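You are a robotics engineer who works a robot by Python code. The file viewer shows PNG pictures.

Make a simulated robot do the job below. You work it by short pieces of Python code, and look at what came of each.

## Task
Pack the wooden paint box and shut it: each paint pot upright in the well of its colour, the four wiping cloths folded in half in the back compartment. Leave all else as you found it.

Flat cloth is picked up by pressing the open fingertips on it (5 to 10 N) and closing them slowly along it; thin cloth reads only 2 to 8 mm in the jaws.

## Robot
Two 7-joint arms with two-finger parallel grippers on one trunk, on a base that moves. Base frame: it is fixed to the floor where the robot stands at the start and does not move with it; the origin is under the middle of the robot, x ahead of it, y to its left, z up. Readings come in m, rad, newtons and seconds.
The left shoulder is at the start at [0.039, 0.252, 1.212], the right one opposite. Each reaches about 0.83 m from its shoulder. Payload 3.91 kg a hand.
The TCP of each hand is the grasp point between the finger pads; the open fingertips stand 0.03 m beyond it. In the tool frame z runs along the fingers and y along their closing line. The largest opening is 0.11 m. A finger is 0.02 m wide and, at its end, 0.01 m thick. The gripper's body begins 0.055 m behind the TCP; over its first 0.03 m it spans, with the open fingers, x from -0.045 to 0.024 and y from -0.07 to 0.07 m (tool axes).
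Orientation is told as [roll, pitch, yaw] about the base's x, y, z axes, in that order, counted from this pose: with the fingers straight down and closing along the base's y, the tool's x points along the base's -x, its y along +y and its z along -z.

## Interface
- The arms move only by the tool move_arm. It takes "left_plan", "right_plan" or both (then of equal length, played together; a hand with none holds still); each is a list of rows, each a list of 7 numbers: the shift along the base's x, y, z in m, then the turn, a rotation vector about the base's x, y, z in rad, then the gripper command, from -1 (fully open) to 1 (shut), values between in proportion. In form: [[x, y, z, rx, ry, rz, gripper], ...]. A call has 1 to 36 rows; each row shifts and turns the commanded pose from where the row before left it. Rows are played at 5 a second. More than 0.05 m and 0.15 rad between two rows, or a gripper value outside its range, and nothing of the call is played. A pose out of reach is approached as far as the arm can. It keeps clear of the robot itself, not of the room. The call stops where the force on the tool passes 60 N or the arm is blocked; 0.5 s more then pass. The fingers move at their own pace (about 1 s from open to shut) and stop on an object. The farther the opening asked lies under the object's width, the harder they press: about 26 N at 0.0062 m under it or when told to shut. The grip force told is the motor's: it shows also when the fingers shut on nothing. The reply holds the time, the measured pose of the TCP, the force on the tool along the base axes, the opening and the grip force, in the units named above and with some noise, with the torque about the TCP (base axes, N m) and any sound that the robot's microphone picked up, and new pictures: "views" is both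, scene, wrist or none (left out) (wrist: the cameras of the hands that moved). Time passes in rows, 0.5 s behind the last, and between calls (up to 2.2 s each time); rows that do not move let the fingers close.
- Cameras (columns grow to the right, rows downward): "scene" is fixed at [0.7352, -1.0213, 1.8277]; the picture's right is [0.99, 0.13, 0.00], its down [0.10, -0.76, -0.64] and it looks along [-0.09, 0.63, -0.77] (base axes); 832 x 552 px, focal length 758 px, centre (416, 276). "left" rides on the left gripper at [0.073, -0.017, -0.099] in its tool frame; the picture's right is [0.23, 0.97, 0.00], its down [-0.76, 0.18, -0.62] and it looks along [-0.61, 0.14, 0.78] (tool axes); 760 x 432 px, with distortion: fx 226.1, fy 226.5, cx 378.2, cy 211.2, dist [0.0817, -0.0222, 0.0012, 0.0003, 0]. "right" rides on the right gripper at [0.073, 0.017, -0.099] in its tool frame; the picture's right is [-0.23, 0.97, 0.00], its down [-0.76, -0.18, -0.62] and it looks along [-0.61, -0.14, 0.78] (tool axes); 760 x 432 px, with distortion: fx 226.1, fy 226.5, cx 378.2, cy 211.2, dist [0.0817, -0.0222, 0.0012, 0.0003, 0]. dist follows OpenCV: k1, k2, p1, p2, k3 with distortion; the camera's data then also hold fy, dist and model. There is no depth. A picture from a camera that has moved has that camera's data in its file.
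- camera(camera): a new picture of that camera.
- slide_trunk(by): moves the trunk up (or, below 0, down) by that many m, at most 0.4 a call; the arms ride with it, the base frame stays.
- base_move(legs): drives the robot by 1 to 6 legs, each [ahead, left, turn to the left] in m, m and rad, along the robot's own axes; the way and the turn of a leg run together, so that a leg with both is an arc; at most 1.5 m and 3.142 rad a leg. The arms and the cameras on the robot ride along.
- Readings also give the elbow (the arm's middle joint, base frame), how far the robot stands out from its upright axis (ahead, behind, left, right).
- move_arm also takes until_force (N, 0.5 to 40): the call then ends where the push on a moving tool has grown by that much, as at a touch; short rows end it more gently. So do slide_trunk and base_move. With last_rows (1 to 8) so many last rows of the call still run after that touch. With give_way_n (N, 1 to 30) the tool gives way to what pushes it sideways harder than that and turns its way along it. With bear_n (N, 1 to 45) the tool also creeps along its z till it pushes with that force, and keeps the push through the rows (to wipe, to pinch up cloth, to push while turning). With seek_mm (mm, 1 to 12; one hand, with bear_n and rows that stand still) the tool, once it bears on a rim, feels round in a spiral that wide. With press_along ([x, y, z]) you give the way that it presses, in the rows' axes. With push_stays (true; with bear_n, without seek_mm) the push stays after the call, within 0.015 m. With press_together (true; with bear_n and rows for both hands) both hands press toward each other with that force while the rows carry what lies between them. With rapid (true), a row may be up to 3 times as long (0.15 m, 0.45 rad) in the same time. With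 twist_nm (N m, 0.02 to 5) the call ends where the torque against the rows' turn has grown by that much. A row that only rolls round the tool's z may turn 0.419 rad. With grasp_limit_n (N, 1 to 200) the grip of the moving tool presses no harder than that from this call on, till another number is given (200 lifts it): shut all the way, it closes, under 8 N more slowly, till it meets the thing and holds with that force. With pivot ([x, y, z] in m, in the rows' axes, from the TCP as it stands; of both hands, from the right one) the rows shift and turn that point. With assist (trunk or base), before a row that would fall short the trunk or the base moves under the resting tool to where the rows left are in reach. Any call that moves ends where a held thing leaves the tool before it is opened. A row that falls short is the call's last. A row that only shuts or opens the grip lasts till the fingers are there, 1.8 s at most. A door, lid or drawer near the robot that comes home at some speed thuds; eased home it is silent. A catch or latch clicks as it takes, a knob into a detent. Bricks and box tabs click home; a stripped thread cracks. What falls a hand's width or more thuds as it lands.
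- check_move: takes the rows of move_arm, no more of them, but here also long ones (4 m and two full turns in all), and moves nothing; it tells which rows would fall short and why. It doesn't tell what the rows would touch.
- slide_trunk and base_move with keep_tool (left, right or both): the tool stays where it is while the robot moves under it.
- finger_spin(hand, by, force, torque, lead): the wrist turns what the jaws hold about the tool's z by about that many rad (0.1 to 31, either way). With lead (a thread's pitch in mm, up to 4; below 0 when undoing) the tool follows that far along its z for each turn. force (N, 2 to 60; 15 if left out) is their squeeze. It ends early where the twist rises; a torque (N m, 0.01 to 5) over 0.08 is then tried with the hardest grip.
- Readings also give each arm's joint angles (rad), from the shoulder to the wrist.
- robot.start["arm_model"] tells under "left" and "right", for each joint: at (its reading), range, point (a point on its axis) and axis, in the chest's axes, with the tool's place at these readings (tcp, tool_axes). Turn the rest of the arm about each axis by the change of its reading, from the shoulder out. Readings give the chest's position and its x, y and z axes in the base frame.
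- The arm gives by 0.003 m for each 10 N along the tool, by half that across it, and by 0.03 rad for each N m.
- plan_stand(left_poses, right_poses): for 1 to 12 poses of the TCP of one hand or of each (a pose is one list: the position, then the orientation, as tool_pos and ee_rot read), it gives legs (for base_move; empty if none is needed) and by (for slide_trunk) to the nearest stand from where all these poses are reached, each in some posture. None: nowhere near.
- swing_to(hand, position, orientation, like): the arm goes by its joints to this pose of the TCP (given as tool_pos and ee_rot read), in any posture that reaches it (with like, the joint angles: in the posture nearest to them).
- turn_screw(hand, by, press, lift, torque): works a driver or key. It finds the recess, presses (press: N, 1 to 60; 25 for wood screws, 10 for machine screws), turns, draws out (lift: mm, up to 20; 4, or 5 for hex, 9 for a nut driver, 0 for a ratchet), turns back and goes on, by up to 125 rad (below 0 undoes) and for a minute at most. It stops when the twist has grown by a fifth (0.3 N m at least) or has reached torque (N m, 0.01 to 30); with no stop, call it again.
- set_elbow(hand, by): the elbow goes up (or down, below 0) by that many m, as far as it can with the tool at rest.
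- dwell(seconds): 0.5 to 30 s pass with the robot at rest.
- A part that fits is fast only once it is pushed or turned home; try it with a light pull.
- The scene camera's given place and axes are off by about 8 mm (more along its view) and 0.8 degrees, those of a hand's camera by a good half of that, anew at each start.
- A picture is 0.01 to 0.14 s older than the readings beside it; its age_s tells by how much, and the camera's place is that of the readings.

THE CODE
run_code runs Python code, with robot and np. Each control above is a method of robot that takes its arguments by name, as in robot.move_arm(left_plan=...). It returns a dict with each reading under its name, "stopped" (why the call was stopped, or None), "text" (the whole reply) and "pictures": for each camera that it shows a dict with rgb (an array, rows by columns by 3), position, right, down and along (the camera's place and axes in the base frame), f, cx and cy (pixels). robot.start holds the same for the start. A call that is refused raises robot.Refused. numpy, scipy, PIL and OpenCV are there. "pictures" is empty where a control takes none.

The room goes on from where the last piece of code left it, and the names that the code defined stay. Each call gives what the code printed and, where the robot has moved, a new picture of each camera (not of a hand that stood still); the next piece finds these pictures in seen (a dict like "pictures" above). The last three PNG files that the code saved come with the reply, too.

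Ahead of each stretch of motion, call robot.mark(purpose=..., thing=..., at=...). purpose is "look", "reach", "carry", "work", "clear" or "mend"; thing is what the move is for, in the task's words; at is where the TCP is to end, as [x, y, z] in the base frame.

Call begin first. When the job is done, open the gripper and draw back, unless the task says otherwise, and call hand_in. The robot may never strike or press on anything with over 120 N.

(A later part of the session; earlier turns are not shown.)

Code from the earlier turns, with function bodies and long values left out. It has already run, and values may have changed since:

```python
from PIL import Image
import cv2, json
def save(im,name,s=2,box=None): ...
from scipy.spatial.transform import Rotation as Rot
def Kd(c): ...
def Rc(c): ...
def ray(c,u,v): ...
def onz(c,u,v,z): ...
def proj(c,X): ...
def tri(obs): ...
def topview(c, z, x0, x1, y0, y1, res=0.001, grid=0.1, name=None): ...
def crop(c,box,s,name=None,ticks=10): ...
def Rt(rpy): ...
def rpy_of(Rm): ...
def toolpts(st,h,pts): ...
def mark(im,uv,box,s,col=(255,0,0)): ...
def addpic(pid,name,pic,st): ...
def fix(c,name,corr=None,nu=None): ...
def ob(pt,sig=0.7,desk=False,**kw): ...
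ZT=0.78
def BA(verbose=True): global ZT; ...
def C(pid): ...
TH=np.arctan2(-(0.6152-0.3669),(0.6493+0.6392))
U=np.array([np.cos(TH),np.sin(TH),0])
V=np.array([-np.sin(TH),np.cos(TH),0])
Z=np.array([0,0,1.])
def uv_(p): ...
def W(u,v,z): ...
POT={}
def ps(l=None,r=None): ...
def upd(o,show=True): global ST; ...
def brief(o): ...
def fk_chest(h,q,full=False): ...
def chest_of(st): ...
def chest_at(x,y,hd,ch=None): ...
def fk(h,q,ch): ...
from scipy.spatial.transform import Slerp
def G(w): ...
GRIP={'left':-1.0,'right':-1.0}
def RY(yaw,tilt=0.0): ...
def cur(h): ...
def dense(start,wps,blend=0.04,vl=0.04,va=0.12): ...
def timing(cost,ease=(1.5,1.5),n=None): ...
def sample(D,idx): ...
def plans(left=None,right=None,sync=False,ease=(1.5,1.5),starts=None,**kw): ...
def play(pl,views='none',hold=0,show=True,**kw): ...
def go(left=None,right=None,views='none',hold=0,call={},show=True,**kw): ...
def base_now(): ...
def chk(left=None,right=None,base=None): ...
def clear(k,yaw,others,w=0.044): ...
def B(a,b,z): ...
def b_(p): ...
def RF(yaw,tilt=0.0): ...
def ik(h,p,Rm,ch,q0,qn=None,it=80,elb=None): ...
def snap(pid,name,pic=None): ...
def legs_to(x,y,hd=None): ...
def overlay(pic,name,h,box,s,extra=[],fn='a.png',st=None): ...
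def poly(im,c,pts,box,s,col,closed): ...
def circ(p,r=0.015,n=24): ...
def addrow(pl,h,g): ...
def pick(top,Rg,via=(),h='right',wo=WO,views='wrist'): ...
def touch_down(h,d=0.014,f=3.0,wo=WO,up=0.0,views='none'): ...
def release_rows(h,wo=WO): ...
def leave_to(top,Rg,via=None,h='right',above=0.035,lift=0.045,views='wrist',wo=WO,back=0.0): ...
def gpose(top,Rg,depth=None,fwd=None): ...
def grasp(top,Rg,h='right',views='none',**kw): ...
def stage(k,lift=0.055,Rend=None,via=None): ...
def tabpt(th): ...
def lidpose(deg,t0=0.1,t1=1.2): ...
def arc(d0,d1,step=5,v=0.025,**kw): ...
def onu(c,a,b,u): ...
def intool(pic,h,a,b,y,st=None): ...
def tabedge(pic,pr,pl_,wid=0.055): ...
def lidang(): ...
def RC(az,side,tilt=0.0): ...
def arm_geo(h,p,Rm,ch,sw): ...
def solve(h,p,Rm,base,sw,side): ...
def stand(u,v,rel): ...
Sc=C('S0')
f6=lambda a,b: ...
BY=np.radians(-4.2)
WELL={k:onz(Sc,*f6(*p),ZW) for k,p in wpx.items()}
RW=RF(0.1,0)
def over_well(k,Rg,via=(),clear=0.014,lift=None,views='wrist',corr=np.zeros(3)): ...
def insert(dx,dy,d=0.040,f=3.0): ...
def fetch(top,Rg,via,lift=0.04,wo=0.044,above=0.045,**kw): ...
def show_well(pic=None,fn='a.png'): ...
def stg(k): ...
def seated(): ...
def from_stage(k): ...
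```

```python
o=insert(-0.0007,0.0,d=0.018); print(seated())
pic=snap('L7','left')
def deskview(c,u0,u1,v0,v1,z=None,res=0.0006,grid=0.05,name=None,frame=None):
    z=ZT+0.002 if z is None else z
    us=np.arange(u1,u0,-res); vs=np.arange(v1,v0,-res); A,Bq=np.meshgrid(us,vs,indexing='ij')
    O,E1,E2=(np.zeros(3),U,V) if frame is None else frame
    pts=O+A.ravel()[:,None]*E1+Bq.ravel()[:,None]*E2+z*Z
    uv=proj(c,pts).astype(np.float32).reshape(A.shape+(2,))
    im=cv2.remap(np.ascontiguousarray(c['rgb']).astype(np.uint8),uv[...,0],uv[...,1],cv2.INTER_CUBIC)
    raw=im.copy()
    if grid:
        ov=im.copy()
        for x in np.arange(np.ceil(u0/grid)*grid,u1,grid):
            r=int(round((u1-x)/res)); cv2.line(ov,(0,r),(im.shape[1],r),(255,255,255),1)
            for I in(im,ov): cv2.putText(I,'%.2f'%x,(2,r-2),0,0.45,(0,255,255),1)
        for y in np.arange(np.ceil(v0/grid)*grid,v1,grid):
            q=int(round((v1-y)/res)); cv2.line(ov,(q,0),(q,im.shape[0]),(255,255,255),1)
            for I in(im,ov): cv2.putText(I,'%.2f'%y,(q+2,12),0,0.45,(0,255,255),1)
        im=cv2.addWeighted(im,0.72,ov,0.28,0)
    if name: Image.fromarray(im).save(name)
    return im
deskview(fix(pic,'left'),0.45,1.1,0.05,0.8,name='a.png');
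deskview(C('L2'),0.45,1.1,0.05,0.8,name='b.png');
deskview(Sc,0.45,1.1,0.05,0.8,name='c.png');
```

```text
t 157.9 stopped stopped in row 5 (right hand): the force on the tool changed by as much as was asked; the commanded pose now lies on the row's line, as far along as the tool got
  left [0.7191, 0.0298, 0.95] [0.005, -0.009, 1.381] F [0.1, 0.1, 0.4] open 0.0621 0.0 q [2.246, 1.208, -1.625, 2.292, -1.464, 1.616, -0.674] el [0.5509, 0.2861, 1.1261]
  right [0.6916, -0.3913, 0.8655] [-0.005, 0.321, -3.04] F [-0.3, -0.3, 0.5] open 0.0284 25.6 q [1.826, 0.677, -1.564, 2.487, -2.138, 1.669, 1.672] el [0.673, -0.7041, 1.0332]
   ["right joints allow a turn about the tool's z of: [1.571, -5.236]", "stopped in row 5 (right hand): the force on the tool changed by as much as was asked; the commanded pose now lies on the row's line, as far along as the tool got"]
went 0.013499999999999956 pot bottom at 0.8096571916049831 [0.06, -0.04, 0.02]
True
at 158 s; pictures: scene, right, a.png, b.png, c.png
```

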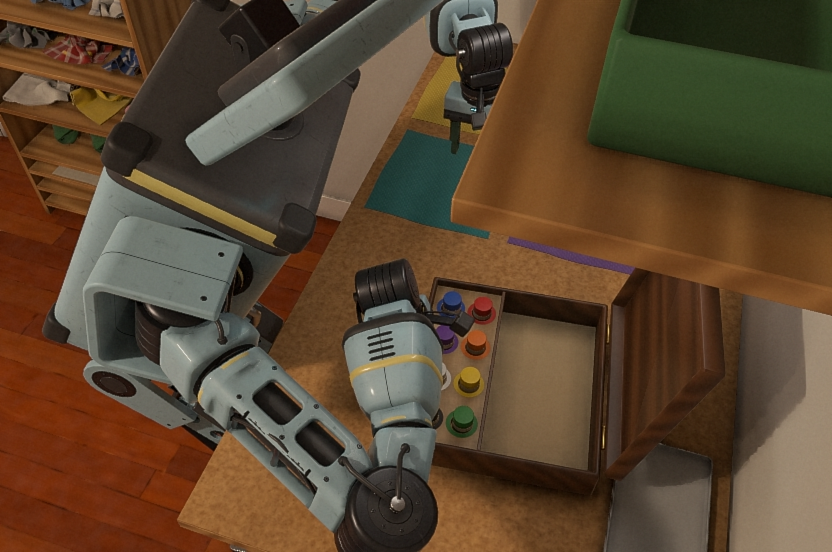

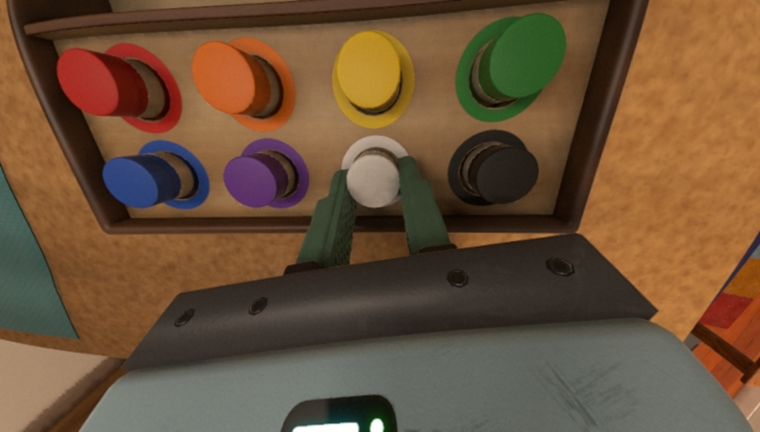

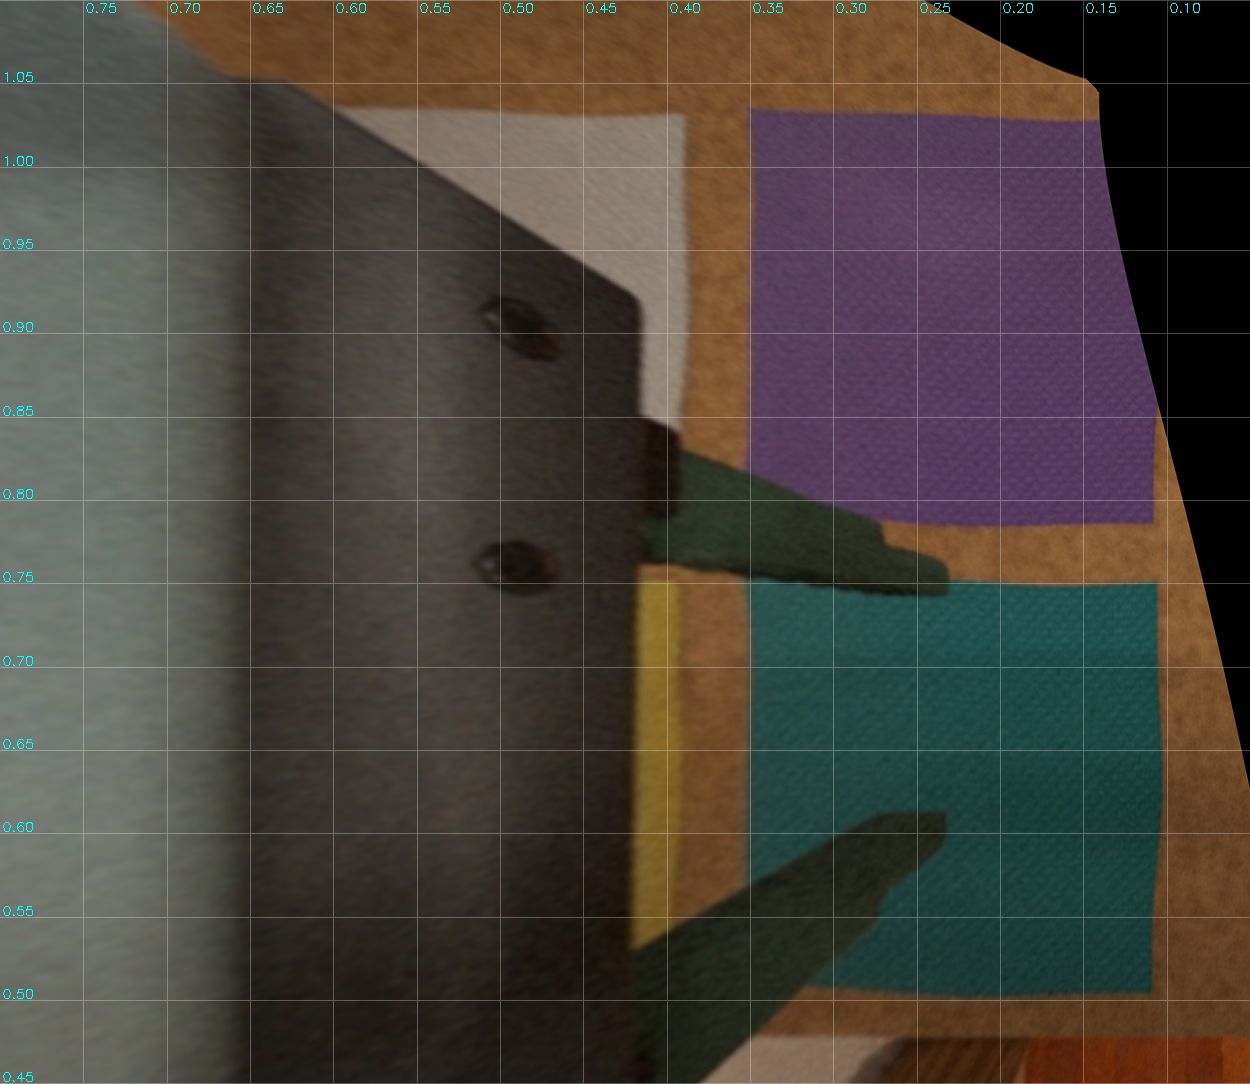

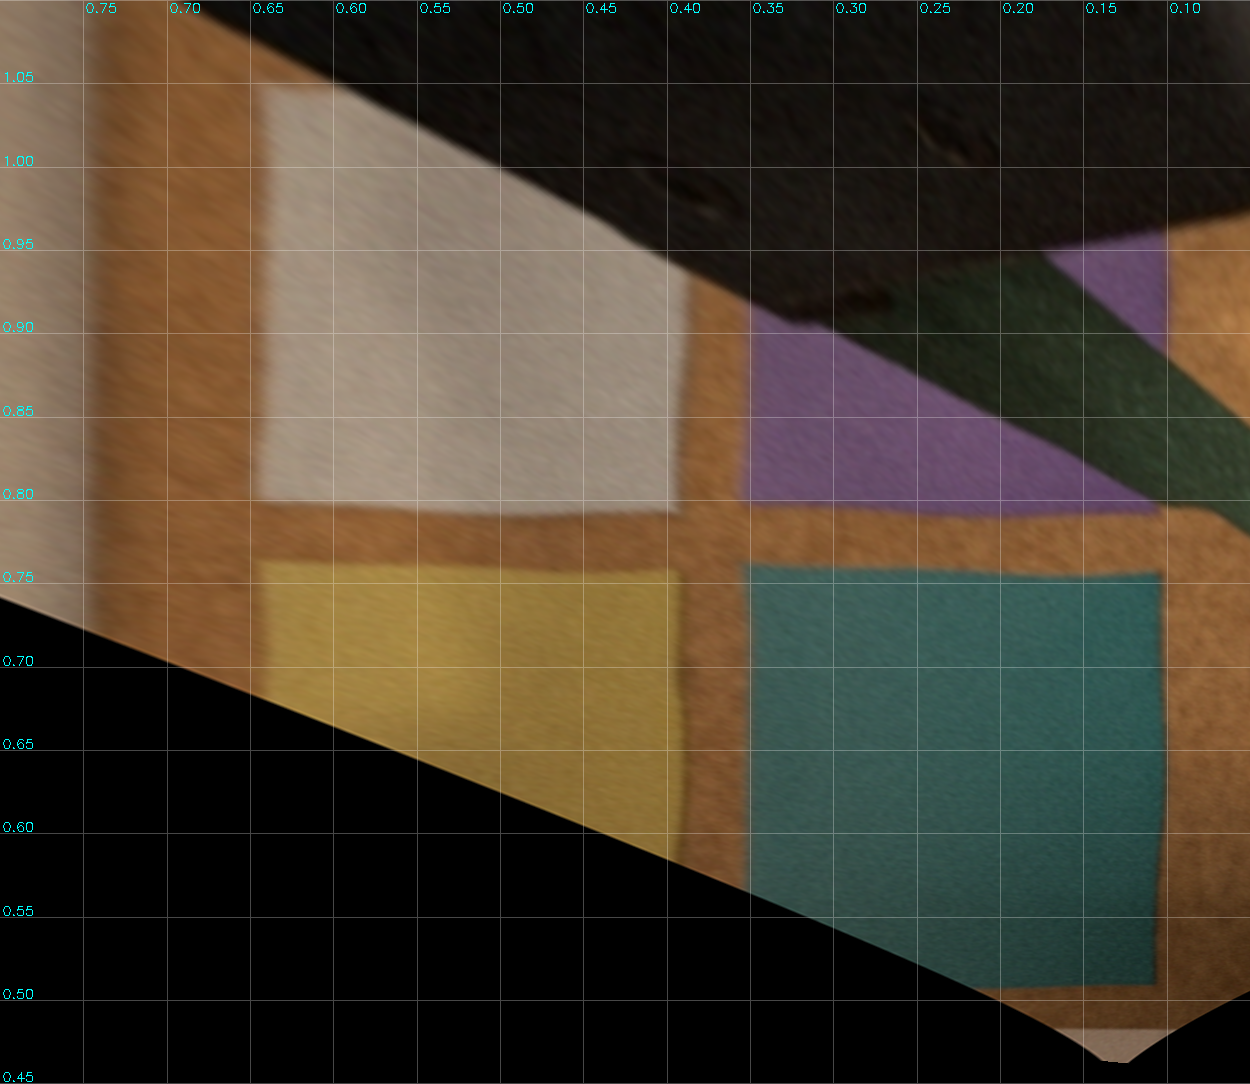

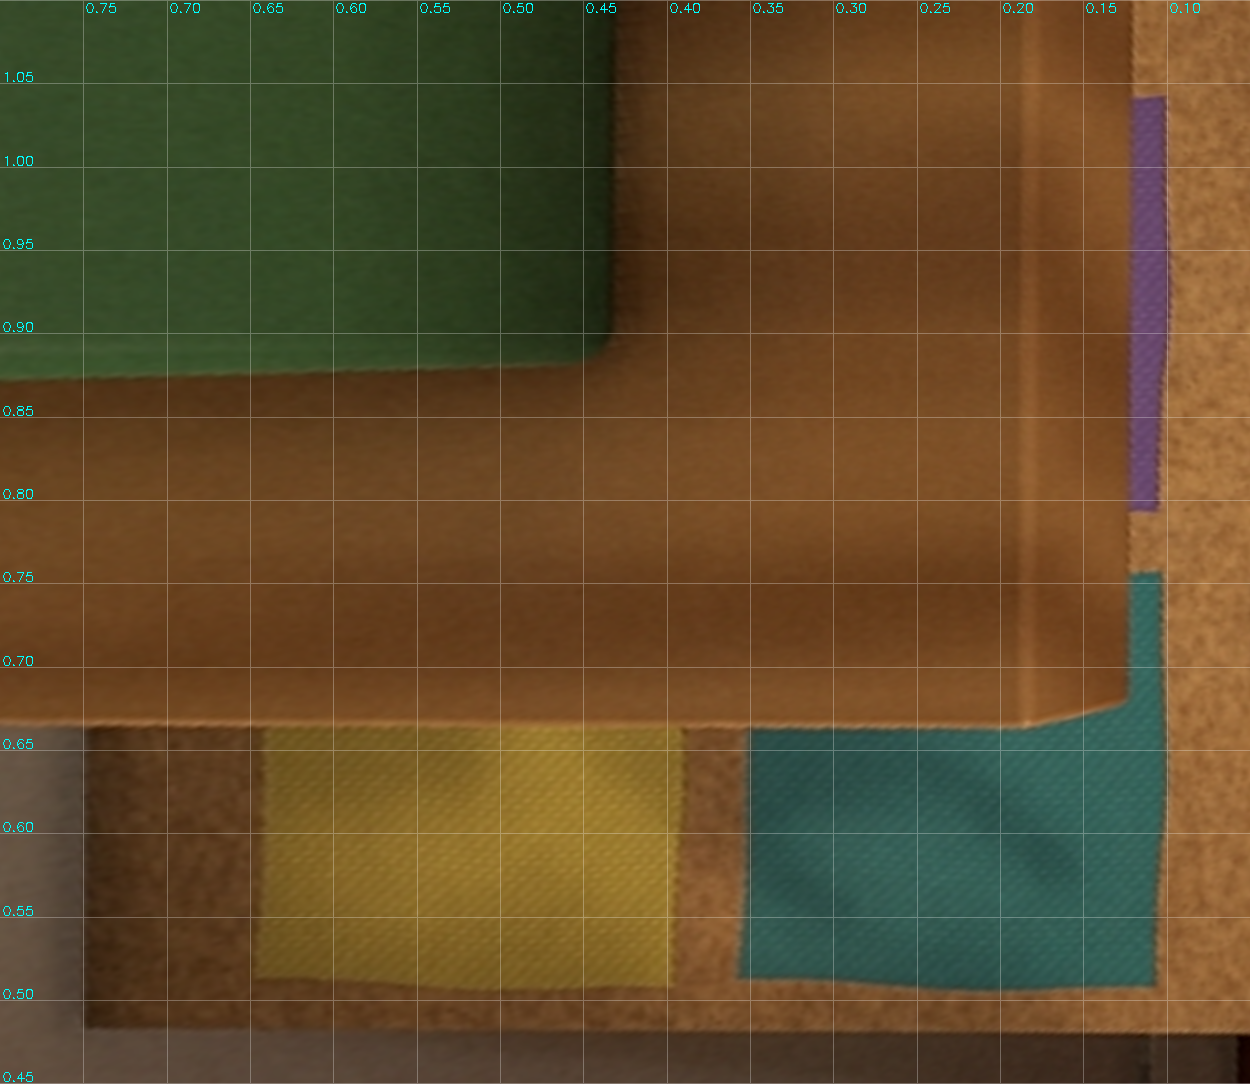

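```python
HS=0.105; SG={'left':1,'right':-1}
def RH(h,az,tilt=0.0,lean=0.04): return RC(az,-SG[h],tilt)@Rot.from_euler('y',lean).as_matrix()
def pair(c,az,tilt=0.0,hs=HS,lean=0.04):
    "TCP poses of both hands whose fingertips straddle the point c"
    n=np.array([-np.sin(az),np.cos(az),0]); out={}
    for h in SG:
        Rm=RH(h,az,tilt,lean); out[h]=(np.array(c)+SG[h]*hs*n-0.03*Rm[:,2],Rm)
    return out
def both(lst):
    "lst of (pair, grip, speed) -> waypoints for both hands"
    return {h:[(*P_[h],g,v) for P_,g,v in lst] for h in SG}
CL={'teal':(0.633,0.228),'purple':(0.918,0.226),'yellow':(0.634,0.517),'white':(0.92,0.515)}
def cyc(k):
    u,v=CL[k]
    return [(pair(W(u,v,0.86),TH),0,.04),(pair(W(u,v,0.78),TH),0,.04),(pair(W(max(u,0.68),v,0.92),TH),1,.04),(pair(W(0.85,0.12,0.99),TH,0.2),1,.04),(pair(B(0.06,0,0.99),BY,0.35),1,.04),(pair(B(0.125,0,0.895),BY,0.35),1,.04),(pair(B(0.025,0,0.81),BY,0.5),1,.04)]
for sd in [(0.35,0.02,0),(0.33,0.02,0),(0.37,0.02,0),(0.35,0.04,-0.1),(0.35,0.0,0.1)]:
    for k in('teal','purple'):
        w=both(cyc(k)); t=chk(left=w['left'],right=w['right'],base=stand(*sd))
        print(sd,k,' | '.join(x[:130] for x in t.split('\n')))
```

```text
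(0.35, 0.02, 0) teal left hand would fall short: row 1, 2, 3 (row 1: joint 4 at its end (1 is at the shoulder); short by 0.044 m and 0.07 rad; the last
(0.35, 0.02, 0) purple every row is in reach
(0.33, 0.02, 0) teal left hand would fall short: row 1, 2 (row 1: joint 4 at its end (1 is at the shoulder); short by 0.02 m and 0.035 rad; the last po
(0.33, 0.02, 0) purple right hand would fall short: row 2, 3 (row 2: the arm would meet the robot's body; short by 0.008 m and 0.0 rad; another posture o
(0.37, 0.02, 0) teal left hand would fall short: row 1, 2, 3 (row 1: joint 4 at its end (1 is at the shoulder); short by 0.064 m and 0.087 rad; the las
(0.37, 0.02, 0) purple every row is in reach
(0.35, 0.04, -0.1) teal left hand would fall short: row 1, 2, 3 (row 1: joint 4 at its end (1 is at the shoulder); short by 0.076 m and 0.157 rad; the las
(0.35, 0.04, -0.1) purple right hand would fall short: row 1, 2, 3 (row 1: the arm would meet the robot's body; short by 0.006 m and 0.035 rad; another post
(0.35, 0.0, 0.1) teal left hand would fall short: row 1, 6 (row 1: joint 4 at its end (1 is at the shoulder); short by 0.005 m and 0.0 rad; the last pos
(0.35, 0.0, 0.1) purple left hand would fall short: row 6 (row 6: the arm would meet the robot's body; short by 0.029 m and 0.0 rad; the last pose is in r
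at 158 s; pictures: scene
```

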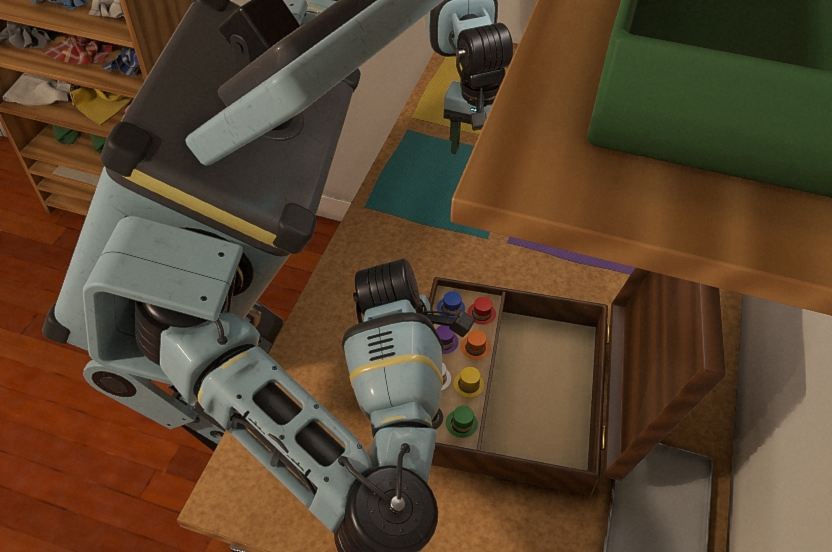

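```python
def cyc(k):
    u,v=CL[k]
    return [(pair(W(u,v,0.84),TH),0,.04),(pair(W(u,v,0.778),TH),0,.04),(pair(W(u,v,0.87),TH),1,.04),(pair(W(max(u,0.70),v-0.03,0.95),TH,0.05),1,.04),(pair(W(0.85,0.12,0.99),TH,0.2),1,.04),(pair(B(0.06,0,0.99),BY,0.35),1,.04),(pair(B(0.13,0,0.895),BY,0.35),1,.04),(pair(B(0.025,0,0.81),BY,0.5),1,.04)]
b0=base_now(); print(uv_(b0[:2]),b0[2]-TH)
for sd in [(0.377,-0.196,0.19),(0.33,-0.1,0.19),(0.33,-0.07,0.1),(0.30,-0.05,0),(0.31,-0.03,0),(0.31,-0.06,0.05),(0.32,-0.04,0.05)]:
    w=both(cyc('teal')); t=chk(left=w['left'],right=w['right'],base=stand(*sd))
    print(sd,' | '.join(x[:120] for x in t.split('\n')))
```

```text
[ 0.377  -0.1963] 0.19037110433521717
(0.377, -0.196, 0.19) right hand would fall short: row 1, 2, 3, 4, 5 (row 1: the arm would meet the robot's body; short by 0.081 m and 0.262 r
(0.33, -0.1, 0.19) every row is in reach
(0.33, -0.07, 0.1) every row is in reach
(0.3, -0.05, 0) every row is in reach
(0.31, -0.03, 0) every row is in reach
(0.31, -0.06, 0.05) every row is in reach
(0.32, -0.04, 0.05) every row is in reach
at 158 s; pictures: scene
```

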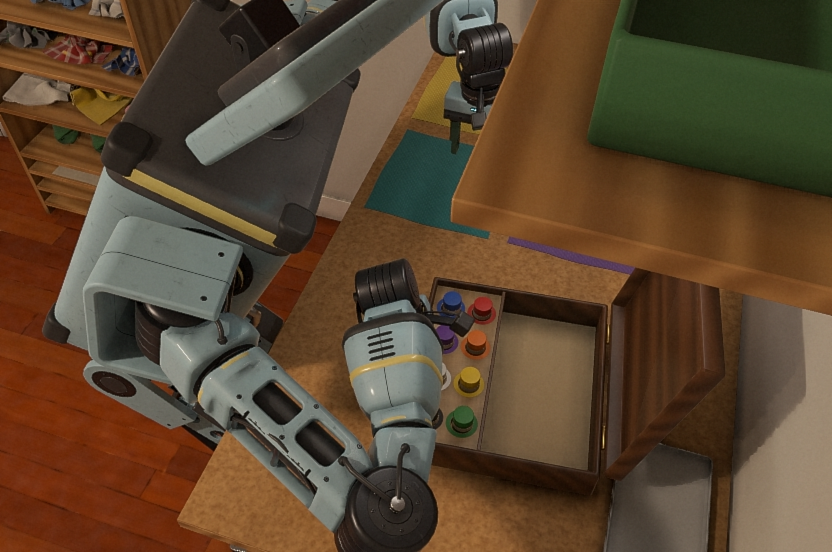

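```python
def leg_to(b1):
    b=base_now(); th=b1[2]-b[2]; c,s=np.cos(b[2]),np.sin(b[2]); d=np.array(b1[:2])-b[:2]; d=np.array([c*d[0]+s*d[1],-s*d[0]+c*d[1]])
    if abs(th)>1e-3:
        Vm=np.array([[np.sin(th),-(1-np.cos(th))],[1-np.cos(th),np.sin(th)]])/th; d=np.linalg.solve(Vm,d)
    return [float(d[0]),float(d[1]),float(th)]
def ride(P_,b1,b0=None):
    "poses that, taken at base b0, ride to P_ when the base goes to b1"
    b0=base_now() if b0 is None else b0; Rz=Rot.from_euler('z',b0[2]-b1[2]).as_matrix()
    return {h:(Rz@(p-[b1[0],b1[1],0])+[b0[0],b0[1],0],Rz@Rm) for h,(p,Rm) in P_.items()}
W0=0.06
b1=stand(0.32,-0.07,0.1); hov=ride(pair(W(*CL['teal'],0.865),TH),b1)
p0,R_=cur('right')
wr=[(p0+[0,0,0.05],R_,G(0.044),0.03),(hov['right'][0]+[0.02,-0.09,0.025],Slerp([0,1],Rot.from_matrix([R_,hov['right'][1]]))(0.8).as_matrix(),G(W0),0.04),(*hov['right'],G(W0),0.04)]
wl=[(*hov['left'],G(W0),0.04)]
print(chk(left=wl*3,right=wr),hov['right'][0],hov['left'][0])
robot.mark(purpose='reach',thing='teal wiping cloth',at=pair(W(*CL['teal'],0.78),TH)['right'][0].tolist())
GRIP['right']=G(0.044); pl=plans(left=wl,right=wr,blend=[0.02,0.04],va=0.14)
pl['right']=np.vstack([release_rows('right',0.044),pl['right']]); pl['left']=np.vstack([[0]*6+[GRIP['left']],pl['left']])
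o=play(pl,'none')
if not o['stopped']:
    o=upd(robot.base_move(legs=[leg_to(b1)])); print(base_now(),b1)
```

```text
every row is in reach [ 0.6636 -0.1045  0.895 ] [0.6848 0.1068 0.895 ]
t 161.6 stopped None
  left [0.6848, 0.1077, 0.8949] [-0.002, 0.038, 1.47] F [0.2, 0.1, 0.4] open 0.0621 0.0 q [2.115, 1.522, -1.676, 2.33, -1.59, 1.491, -0.864] el [0.4518, 0.317, 1.103]
  right [0.6628, -0.1047, 0.8943] [0.002, 0.04, -1.671] F [-0.3, -0.4, -0.2] open 0.0583 0.1 q [1.965, -0.227, -1.539, 1.639, -1.7, 1.6, 0.387] el [0.7201, -0.4151, 1.067]
   ["left joints allow a turn about the tool's z of: [2.094, -3.84]", "right joints allow a turn about the tool's z of: [2.618, -3.316]"]
t 163.5 stopped None
  left [0.6858, 0.2067, 0.8952] [0.0, 0.038, 1.377] F [0.2, 0.1, 0.5] open 0.0621 0.0 q [2.115, 1.52, -1.674, 2.328, -1.59, 1.491, -0.862] el [0.4729, 0.4367, 1.1029]
  right [0.6446, -0.002, 0.8944] [0.002, 0.042, -1.765] F [-0.1, -0.4, -0.2] open 0.0583 0.2 q [1.965, -0.227, -1.539, 1.639, -1.702, 1.6, 0.389] el [0.673, -0.316, 1.0671]
[ 0.3007 -0.1319 -0.092 ] (np.float64(0.30097327440667243), np.float64(-0.1292868442376326), np.float64(-0.09037110433521717))
at 164 s; pictures: scene, right, left
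```

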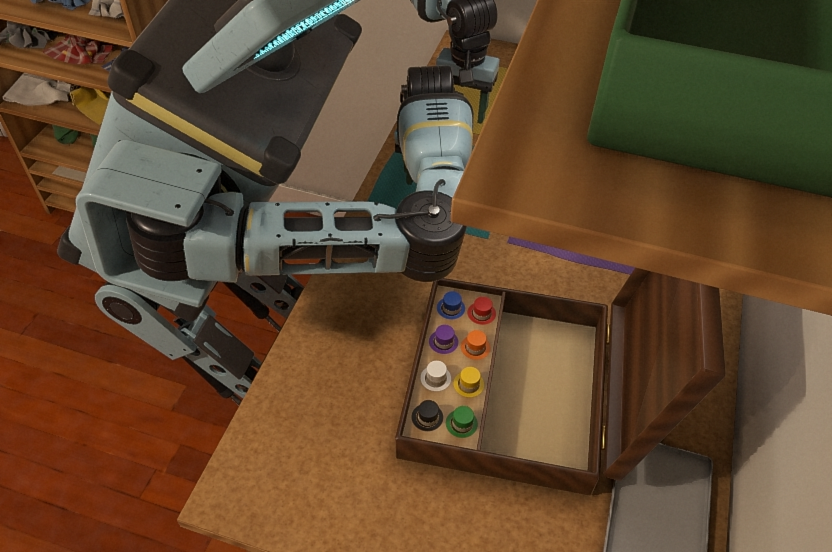

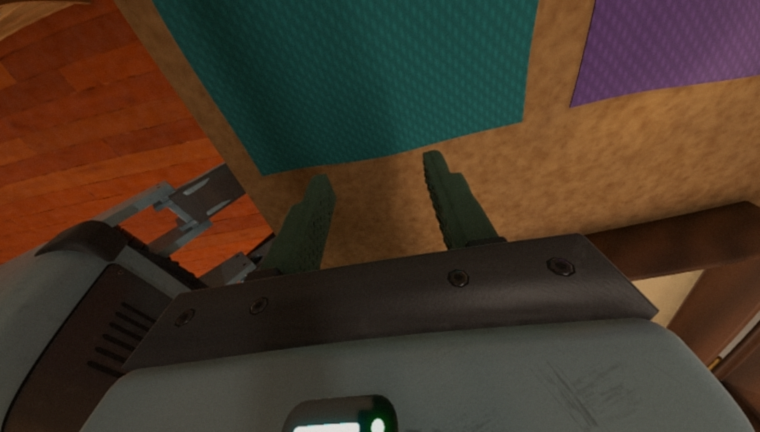

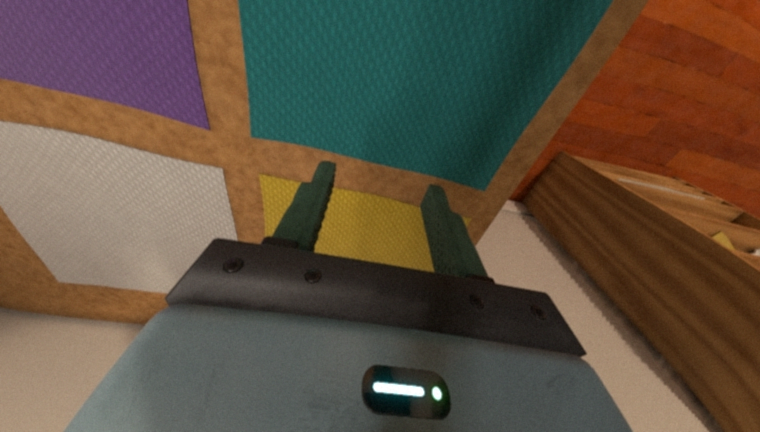

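```python
def corner(pic,u,v,win=4):
    g=cv2.cvtColor(np.ascontiguousarray(pic['rgb']).astype(np.uint8),cv2.COLOR_RGB2LAB).astype(np.float32)
    best=None
    for ch in range(3):
        pa=g[int(v)-6:int(v)+7,int(u)-6:int(u)+7,ch]; s=pa.std()*(0.6 if ch==0 else 1)
        if best is None or s>best[0]: best=(s,ch)
    c=cv2.cornerSubPix(np.ascontiguousarray(g[...,best[1]]),np.array([[[u,v]]],np.float32),(win,win),(-1,-1),(3,50,0.01))[0,0]
    return c if np.hypot(c[0]-u,c[1]-v)<2.5 else np.array([u,v],float)
def edge(pic,h,pf,pb,side=0.249):
    c=fix(pic,h); pf=corner(pic,*pf); pb=corner(pic,*pb); z=ZT+0.002
    A,Bk=onz(c,*pf,z),onz(c,*pb,z); d=np.linalg.norm(A-Bk); cz=c['position'][2]; z2=cz-(cz-z)*side/d
    A2,B2=onz(c,*pf,z2),onz(c,*pb,z2)
    print(h,pf,pb,'at ZT',uv_(A),uv_(Bk),'len %.4f'%d,'z %.4f'%z2,'mid',uv_((A2+B2)/2),'dir',np.degrees(np.arctan2(*uv_(B2-A2)[[1,0]])))
    return (A2+B2)/2
pr=snap('R9','right'); plf=snap('L9','left')
mR=edge(pr,'right',(262,176),(523,121)); mL=edge(plf,'left',(485,191),(251,137))
print(uv_(cur('right')[0]),uv_(cur('left')[0]))
Image.fromarray(np.vstack([deskview(fix(plf,'left'),0.48,0.8,0.25,0.42,res=0.0004,grid=0.02).transpose(1,0,2),deskview(fix(pr,'right'),0.48,0.8,0.05,0.22,res=0.0004,grid=0.02).transpose(1,0,2)]).transpose(1,0,2)).save('a.png')
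```

```text
right [261.5594 175.876 ] [521.8965 121.1942] at ZT [0.5077 0.1061] [0.7567 0.1022] len 0.2490 z 0.7810 mid [0.6322 0.1041] dir -0.8893636039743059
left [484.4982 190.6607] [250.4152 137.02  ] at ZT [0.5076 0.3584] [0.7537 0.3553] len 0.2461 z 0.7784 mid [0.6304 0.3581] dir -0.7182127987569425
[0.6333 0.12  ] [0.6343 0.3327]
at 164 s; pictures: a.png
```

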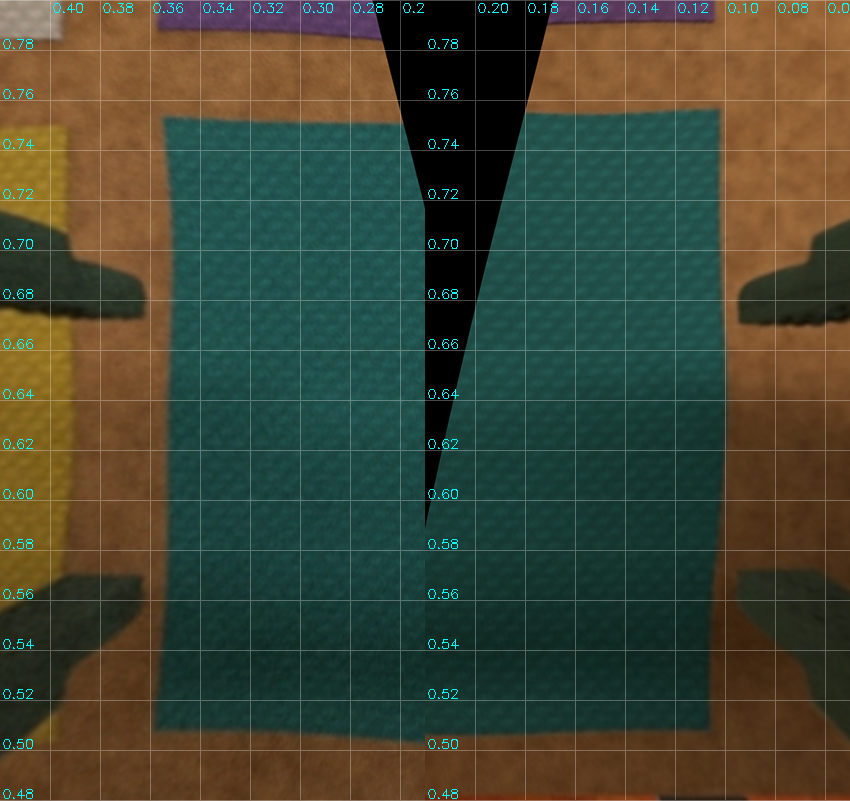

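```python
def cloth_pose(mL,mR,inL=0.023,inR=0.019,dz=0.004):
    out={}
    for h,m,ins in(('left',mL,inL),('right',mR,inR)):
        Rm=RH(h,TH); tip=m-SG[h]*ins*V+Rm[:,1]*(0.0015 if h=='right' else 0.001)+dz*Z
        out[h]=(tip-0.03*Rm[:,2],Rm)
    return out
def pinch(f=7,w0=W0,nhold=4,n=10):
    ws=list(np.linspace(w0,0,n+1)[1:])
    rows=[[0]*6+[G(w0)]]*nhold+[[0]*6+[G(w)] for w in ws]
    return play({'left':rows,'right':rows},'both',bear_n=f)
Pc=cloth_pose(mL,mR,inL=0.0245,inR=0.018)
robot.mark(purpose='reach',thing='teal wiping cloth',at=Pc['right'][0].tolist())
w=both([(Pc,G(W0),0.025)]); o=go(left=w['left'],right=w['right'],sync=True)
if not o['stopped']:
    robot.mark(purpose='work',thing='teal wiping cloth',at=Pc['right'][0].tolist())
    o=pinch()
```

```text
t 165.0 stopped None
  left [0.681, 0.2109, 0.8122] [0.0, 0.037, 1.379] F [0.3, 0.3, 0.3] open 0.0621 0.0 q [1.925, 1.489, -1.777, 2.283, -1.796, 1.281, -0.848] el [0.481, 0.435, 1.0889]
  right [0.6443, -0.0001, 0.8144] [0.001, 0.04, -1.765] F [-0.1, -0.2, 0.0] open 0.0583 0.1 q [1.848, -0.227, -1.681, 1.588, -1.819, 1.484, 0.365] el [0.6651, -0.3151, 1.027]
   ["left joints allow a turn about the tool's z of: [2.094, -3.84]", "right joints allow a turn about the tool's z of: [2.793, -3.316]"]
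t 174.1 stopped None
  left [0.6802, 0.2105, 0.8104] [-0.002, 0.033, 1.38] F [-0.2, 1.2, 7.1] open 0.0121 25.1 q [1.913, 1.487, -1.77, 2.283, -1.805, 1.279, -0.841] el [0.482, 0.4352, 1.0891]
  right [0.6444, 0.0, 0.8131] [-0.002, 0.04, -1.763] F [-1.5, -1.2, 6.9] open 0.005 2.3 q [1.845, -0.229, -1.682, 1.58, -1.817, 1.48, 0.354] el [0.6649, -0.314, 1.0259]
   ["left joints allow a turn about the tool's z of: [2.094, -3.84]", "right joints allow a turn about the tool's z of: [2.793, -3.316]"]
at 174 s; pictures: scene, right, left
```

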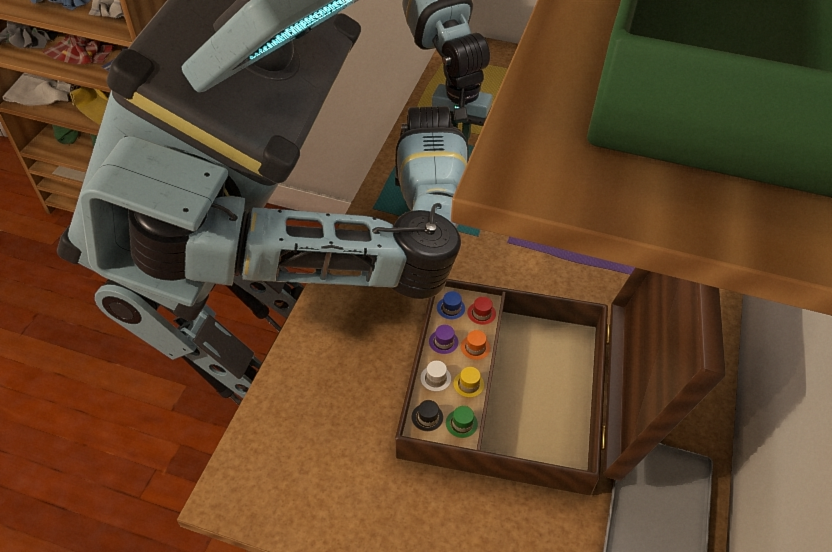

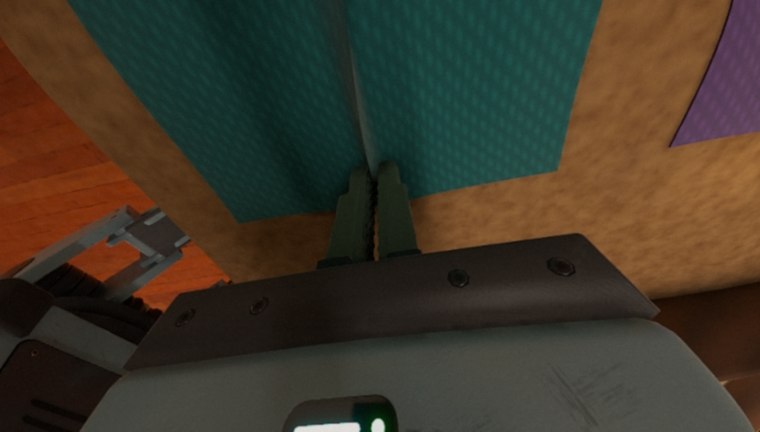

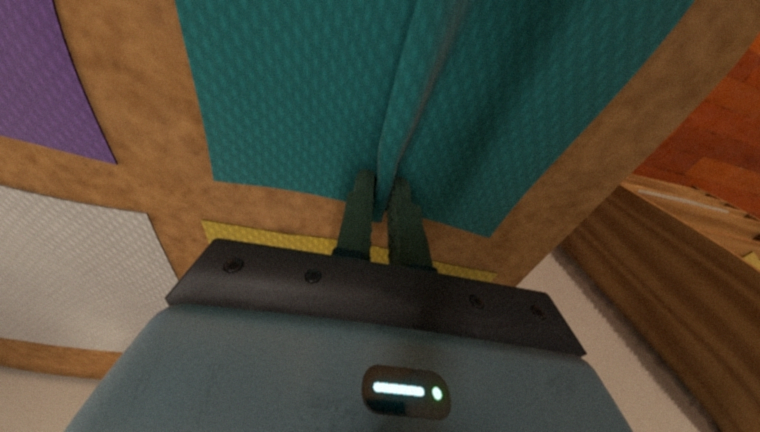

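```python
o2=robot.camera(camera='right'); pr=o2['pictures']['right']; print(o2['text'][:900])
plf=robot.camera(camera='left')['pictures']['left']
def bright(pic,g=0.65): pc=dict(pic); pc['rgb']=(255*(pic['rgb']/255.)**g).astype(np.uint8); return pc
Image.fromarray(np.hstack([crop(bright(pr),(290,0,460,280),4.5,None,20),crop(bright(plf),(310,0,480,280),4.5,None,20)])).save('a.png')
for pic,h,a,b,z in[(pr,'right',(238,222),(558,170),0.781),(plf,'left',(490,237),(214,180),0.7785)]:
    c=fix(pic,h); A,Bk=uv_(onz(c,*corner(pic,*a),z)),uv_(onz(c,*corner(pic,*b),z)); print(h,A,Bk,Bk-A,(A+Bk)/2,uv_(cur(h)[0]))
```

```text
taken
right [0.5262 0.108 ] [0.7377 0.1023] [ 0.2115 -0.0057] [0.632  0.1052] [0.6328 0.1219]
left [0.5309 0.3614] [0.7359 0.3569] [ 0.2049 -0.0045] [0.6334 0.3591] [0.6281 0.3354]
at 174 s; pictures: a.png
```

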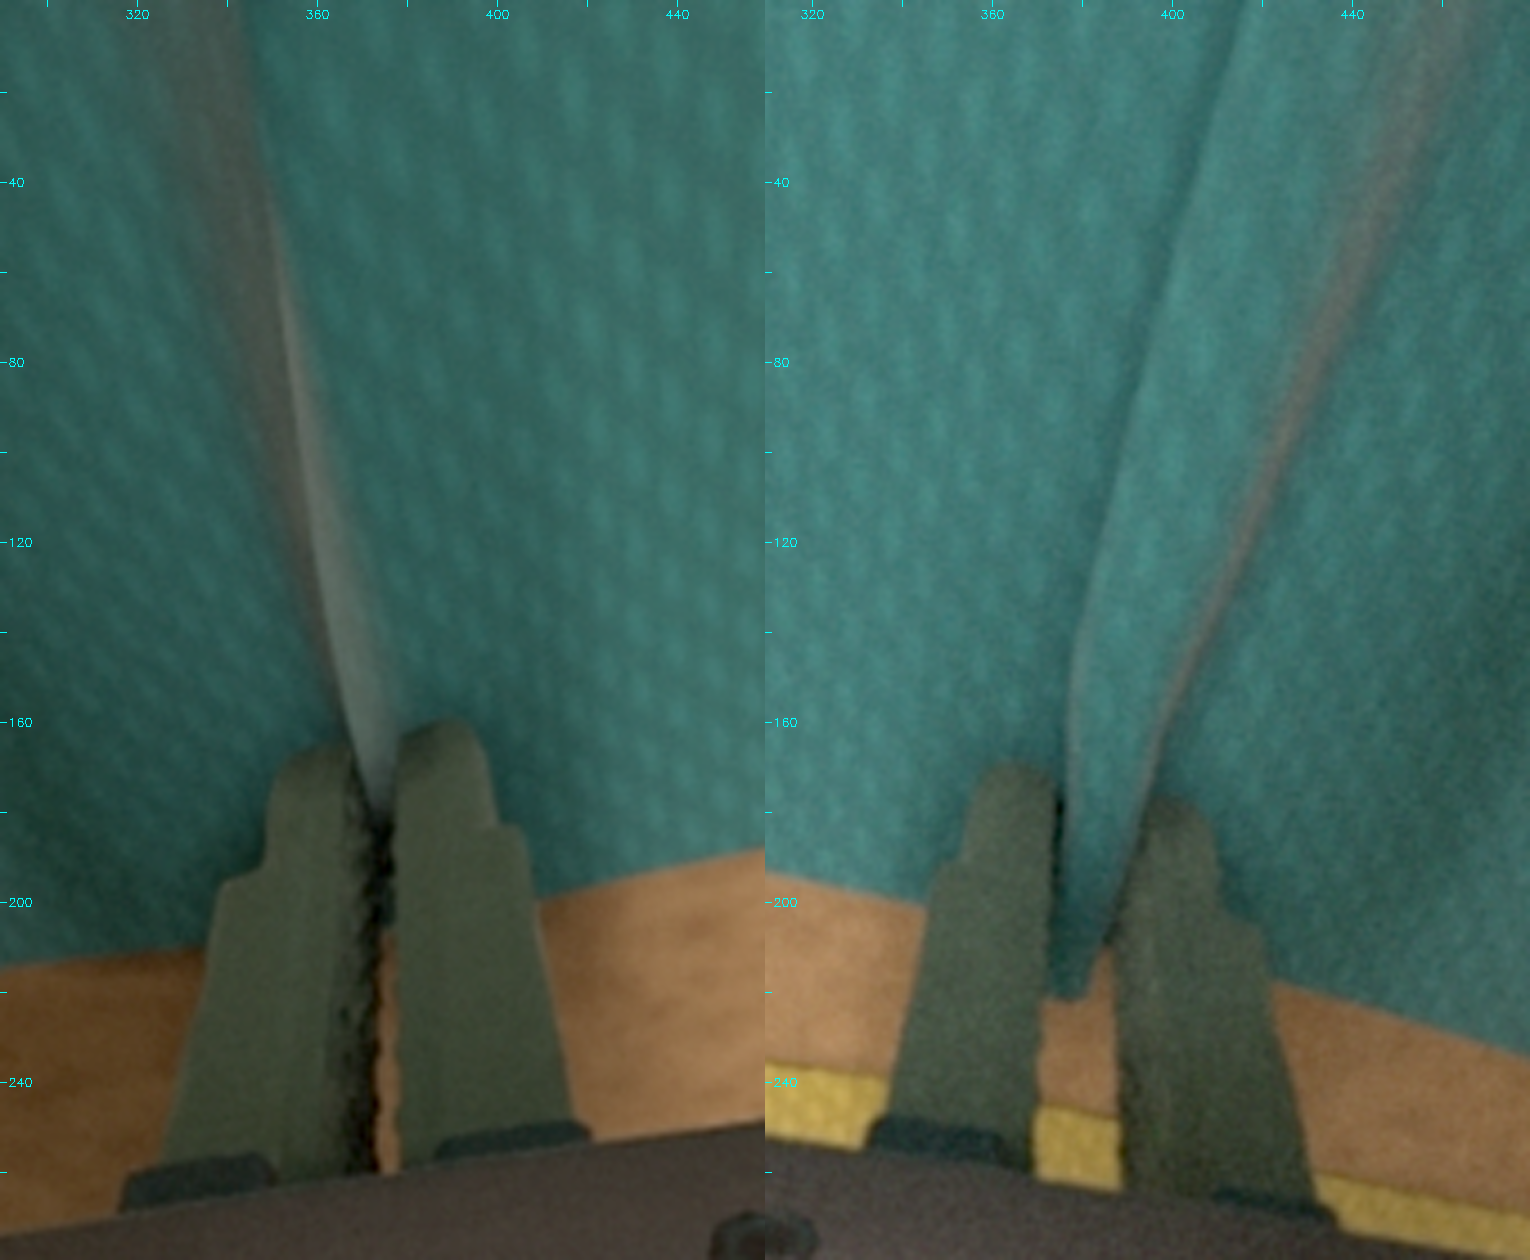

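```python
robot.mark(purpose='carry',thing='teal wiping cloth',at=pair(B(0.025,0,0.81),BY,0.5)['right'][0].tolist())
w={h:[(cur(h)[0]+[0,0,0.012],cur(h)[1],1,0.006),(cur(h)[0]+[0,0,0.05],cur(h)[1],1,0.014)] for h in SG}
o=go(left=w['left'],right=w['right'],sync=True,views='both',hold=1,blend=0)
def jaws(o=None,fn='a.png'):
    pr=robot.camera(camera='right')['pictures']['right']; plf=robot.camera(camera='left')['pictures']['left']
    Image.fromarray(np.hstack([crop(bright(pr),(290,0,460,280),4.5,None,20),crop(bright(plf),(310,0,480,280),4.5,None,20)])).save(fn)
jaws()
```

```text
t 175.8 stopped None
  left [0.6802, 0.2111, 0.8584] [-0.002, 0.039, 1.381] F [0.0, -0.4, 0.1] open 0.0119 25.1 q [1.981, 1.527, -1.67, 2.327, -1.688, 1.4, -0.86] el [0.4701, 0.4379, 1.097]
  right [0.6445, -0.0003, 0.8592] [-0.002, 0.04, -1.761] F [0.0, 0.3, 0.0] open 0.0023 26.1 q [1.913, -0.225, -1.6, 1.62, -1.751, 1.548, 0.374] el [0.67, -0.3149, 1.0489]
   ["left joints allow a turn about the tool's z of: [2.094, -3.84]", "right joints allow a turn about the tool's z of: [2.793, -3.316]"]
at 176 s; pictures: scene, right, left, a.png
```

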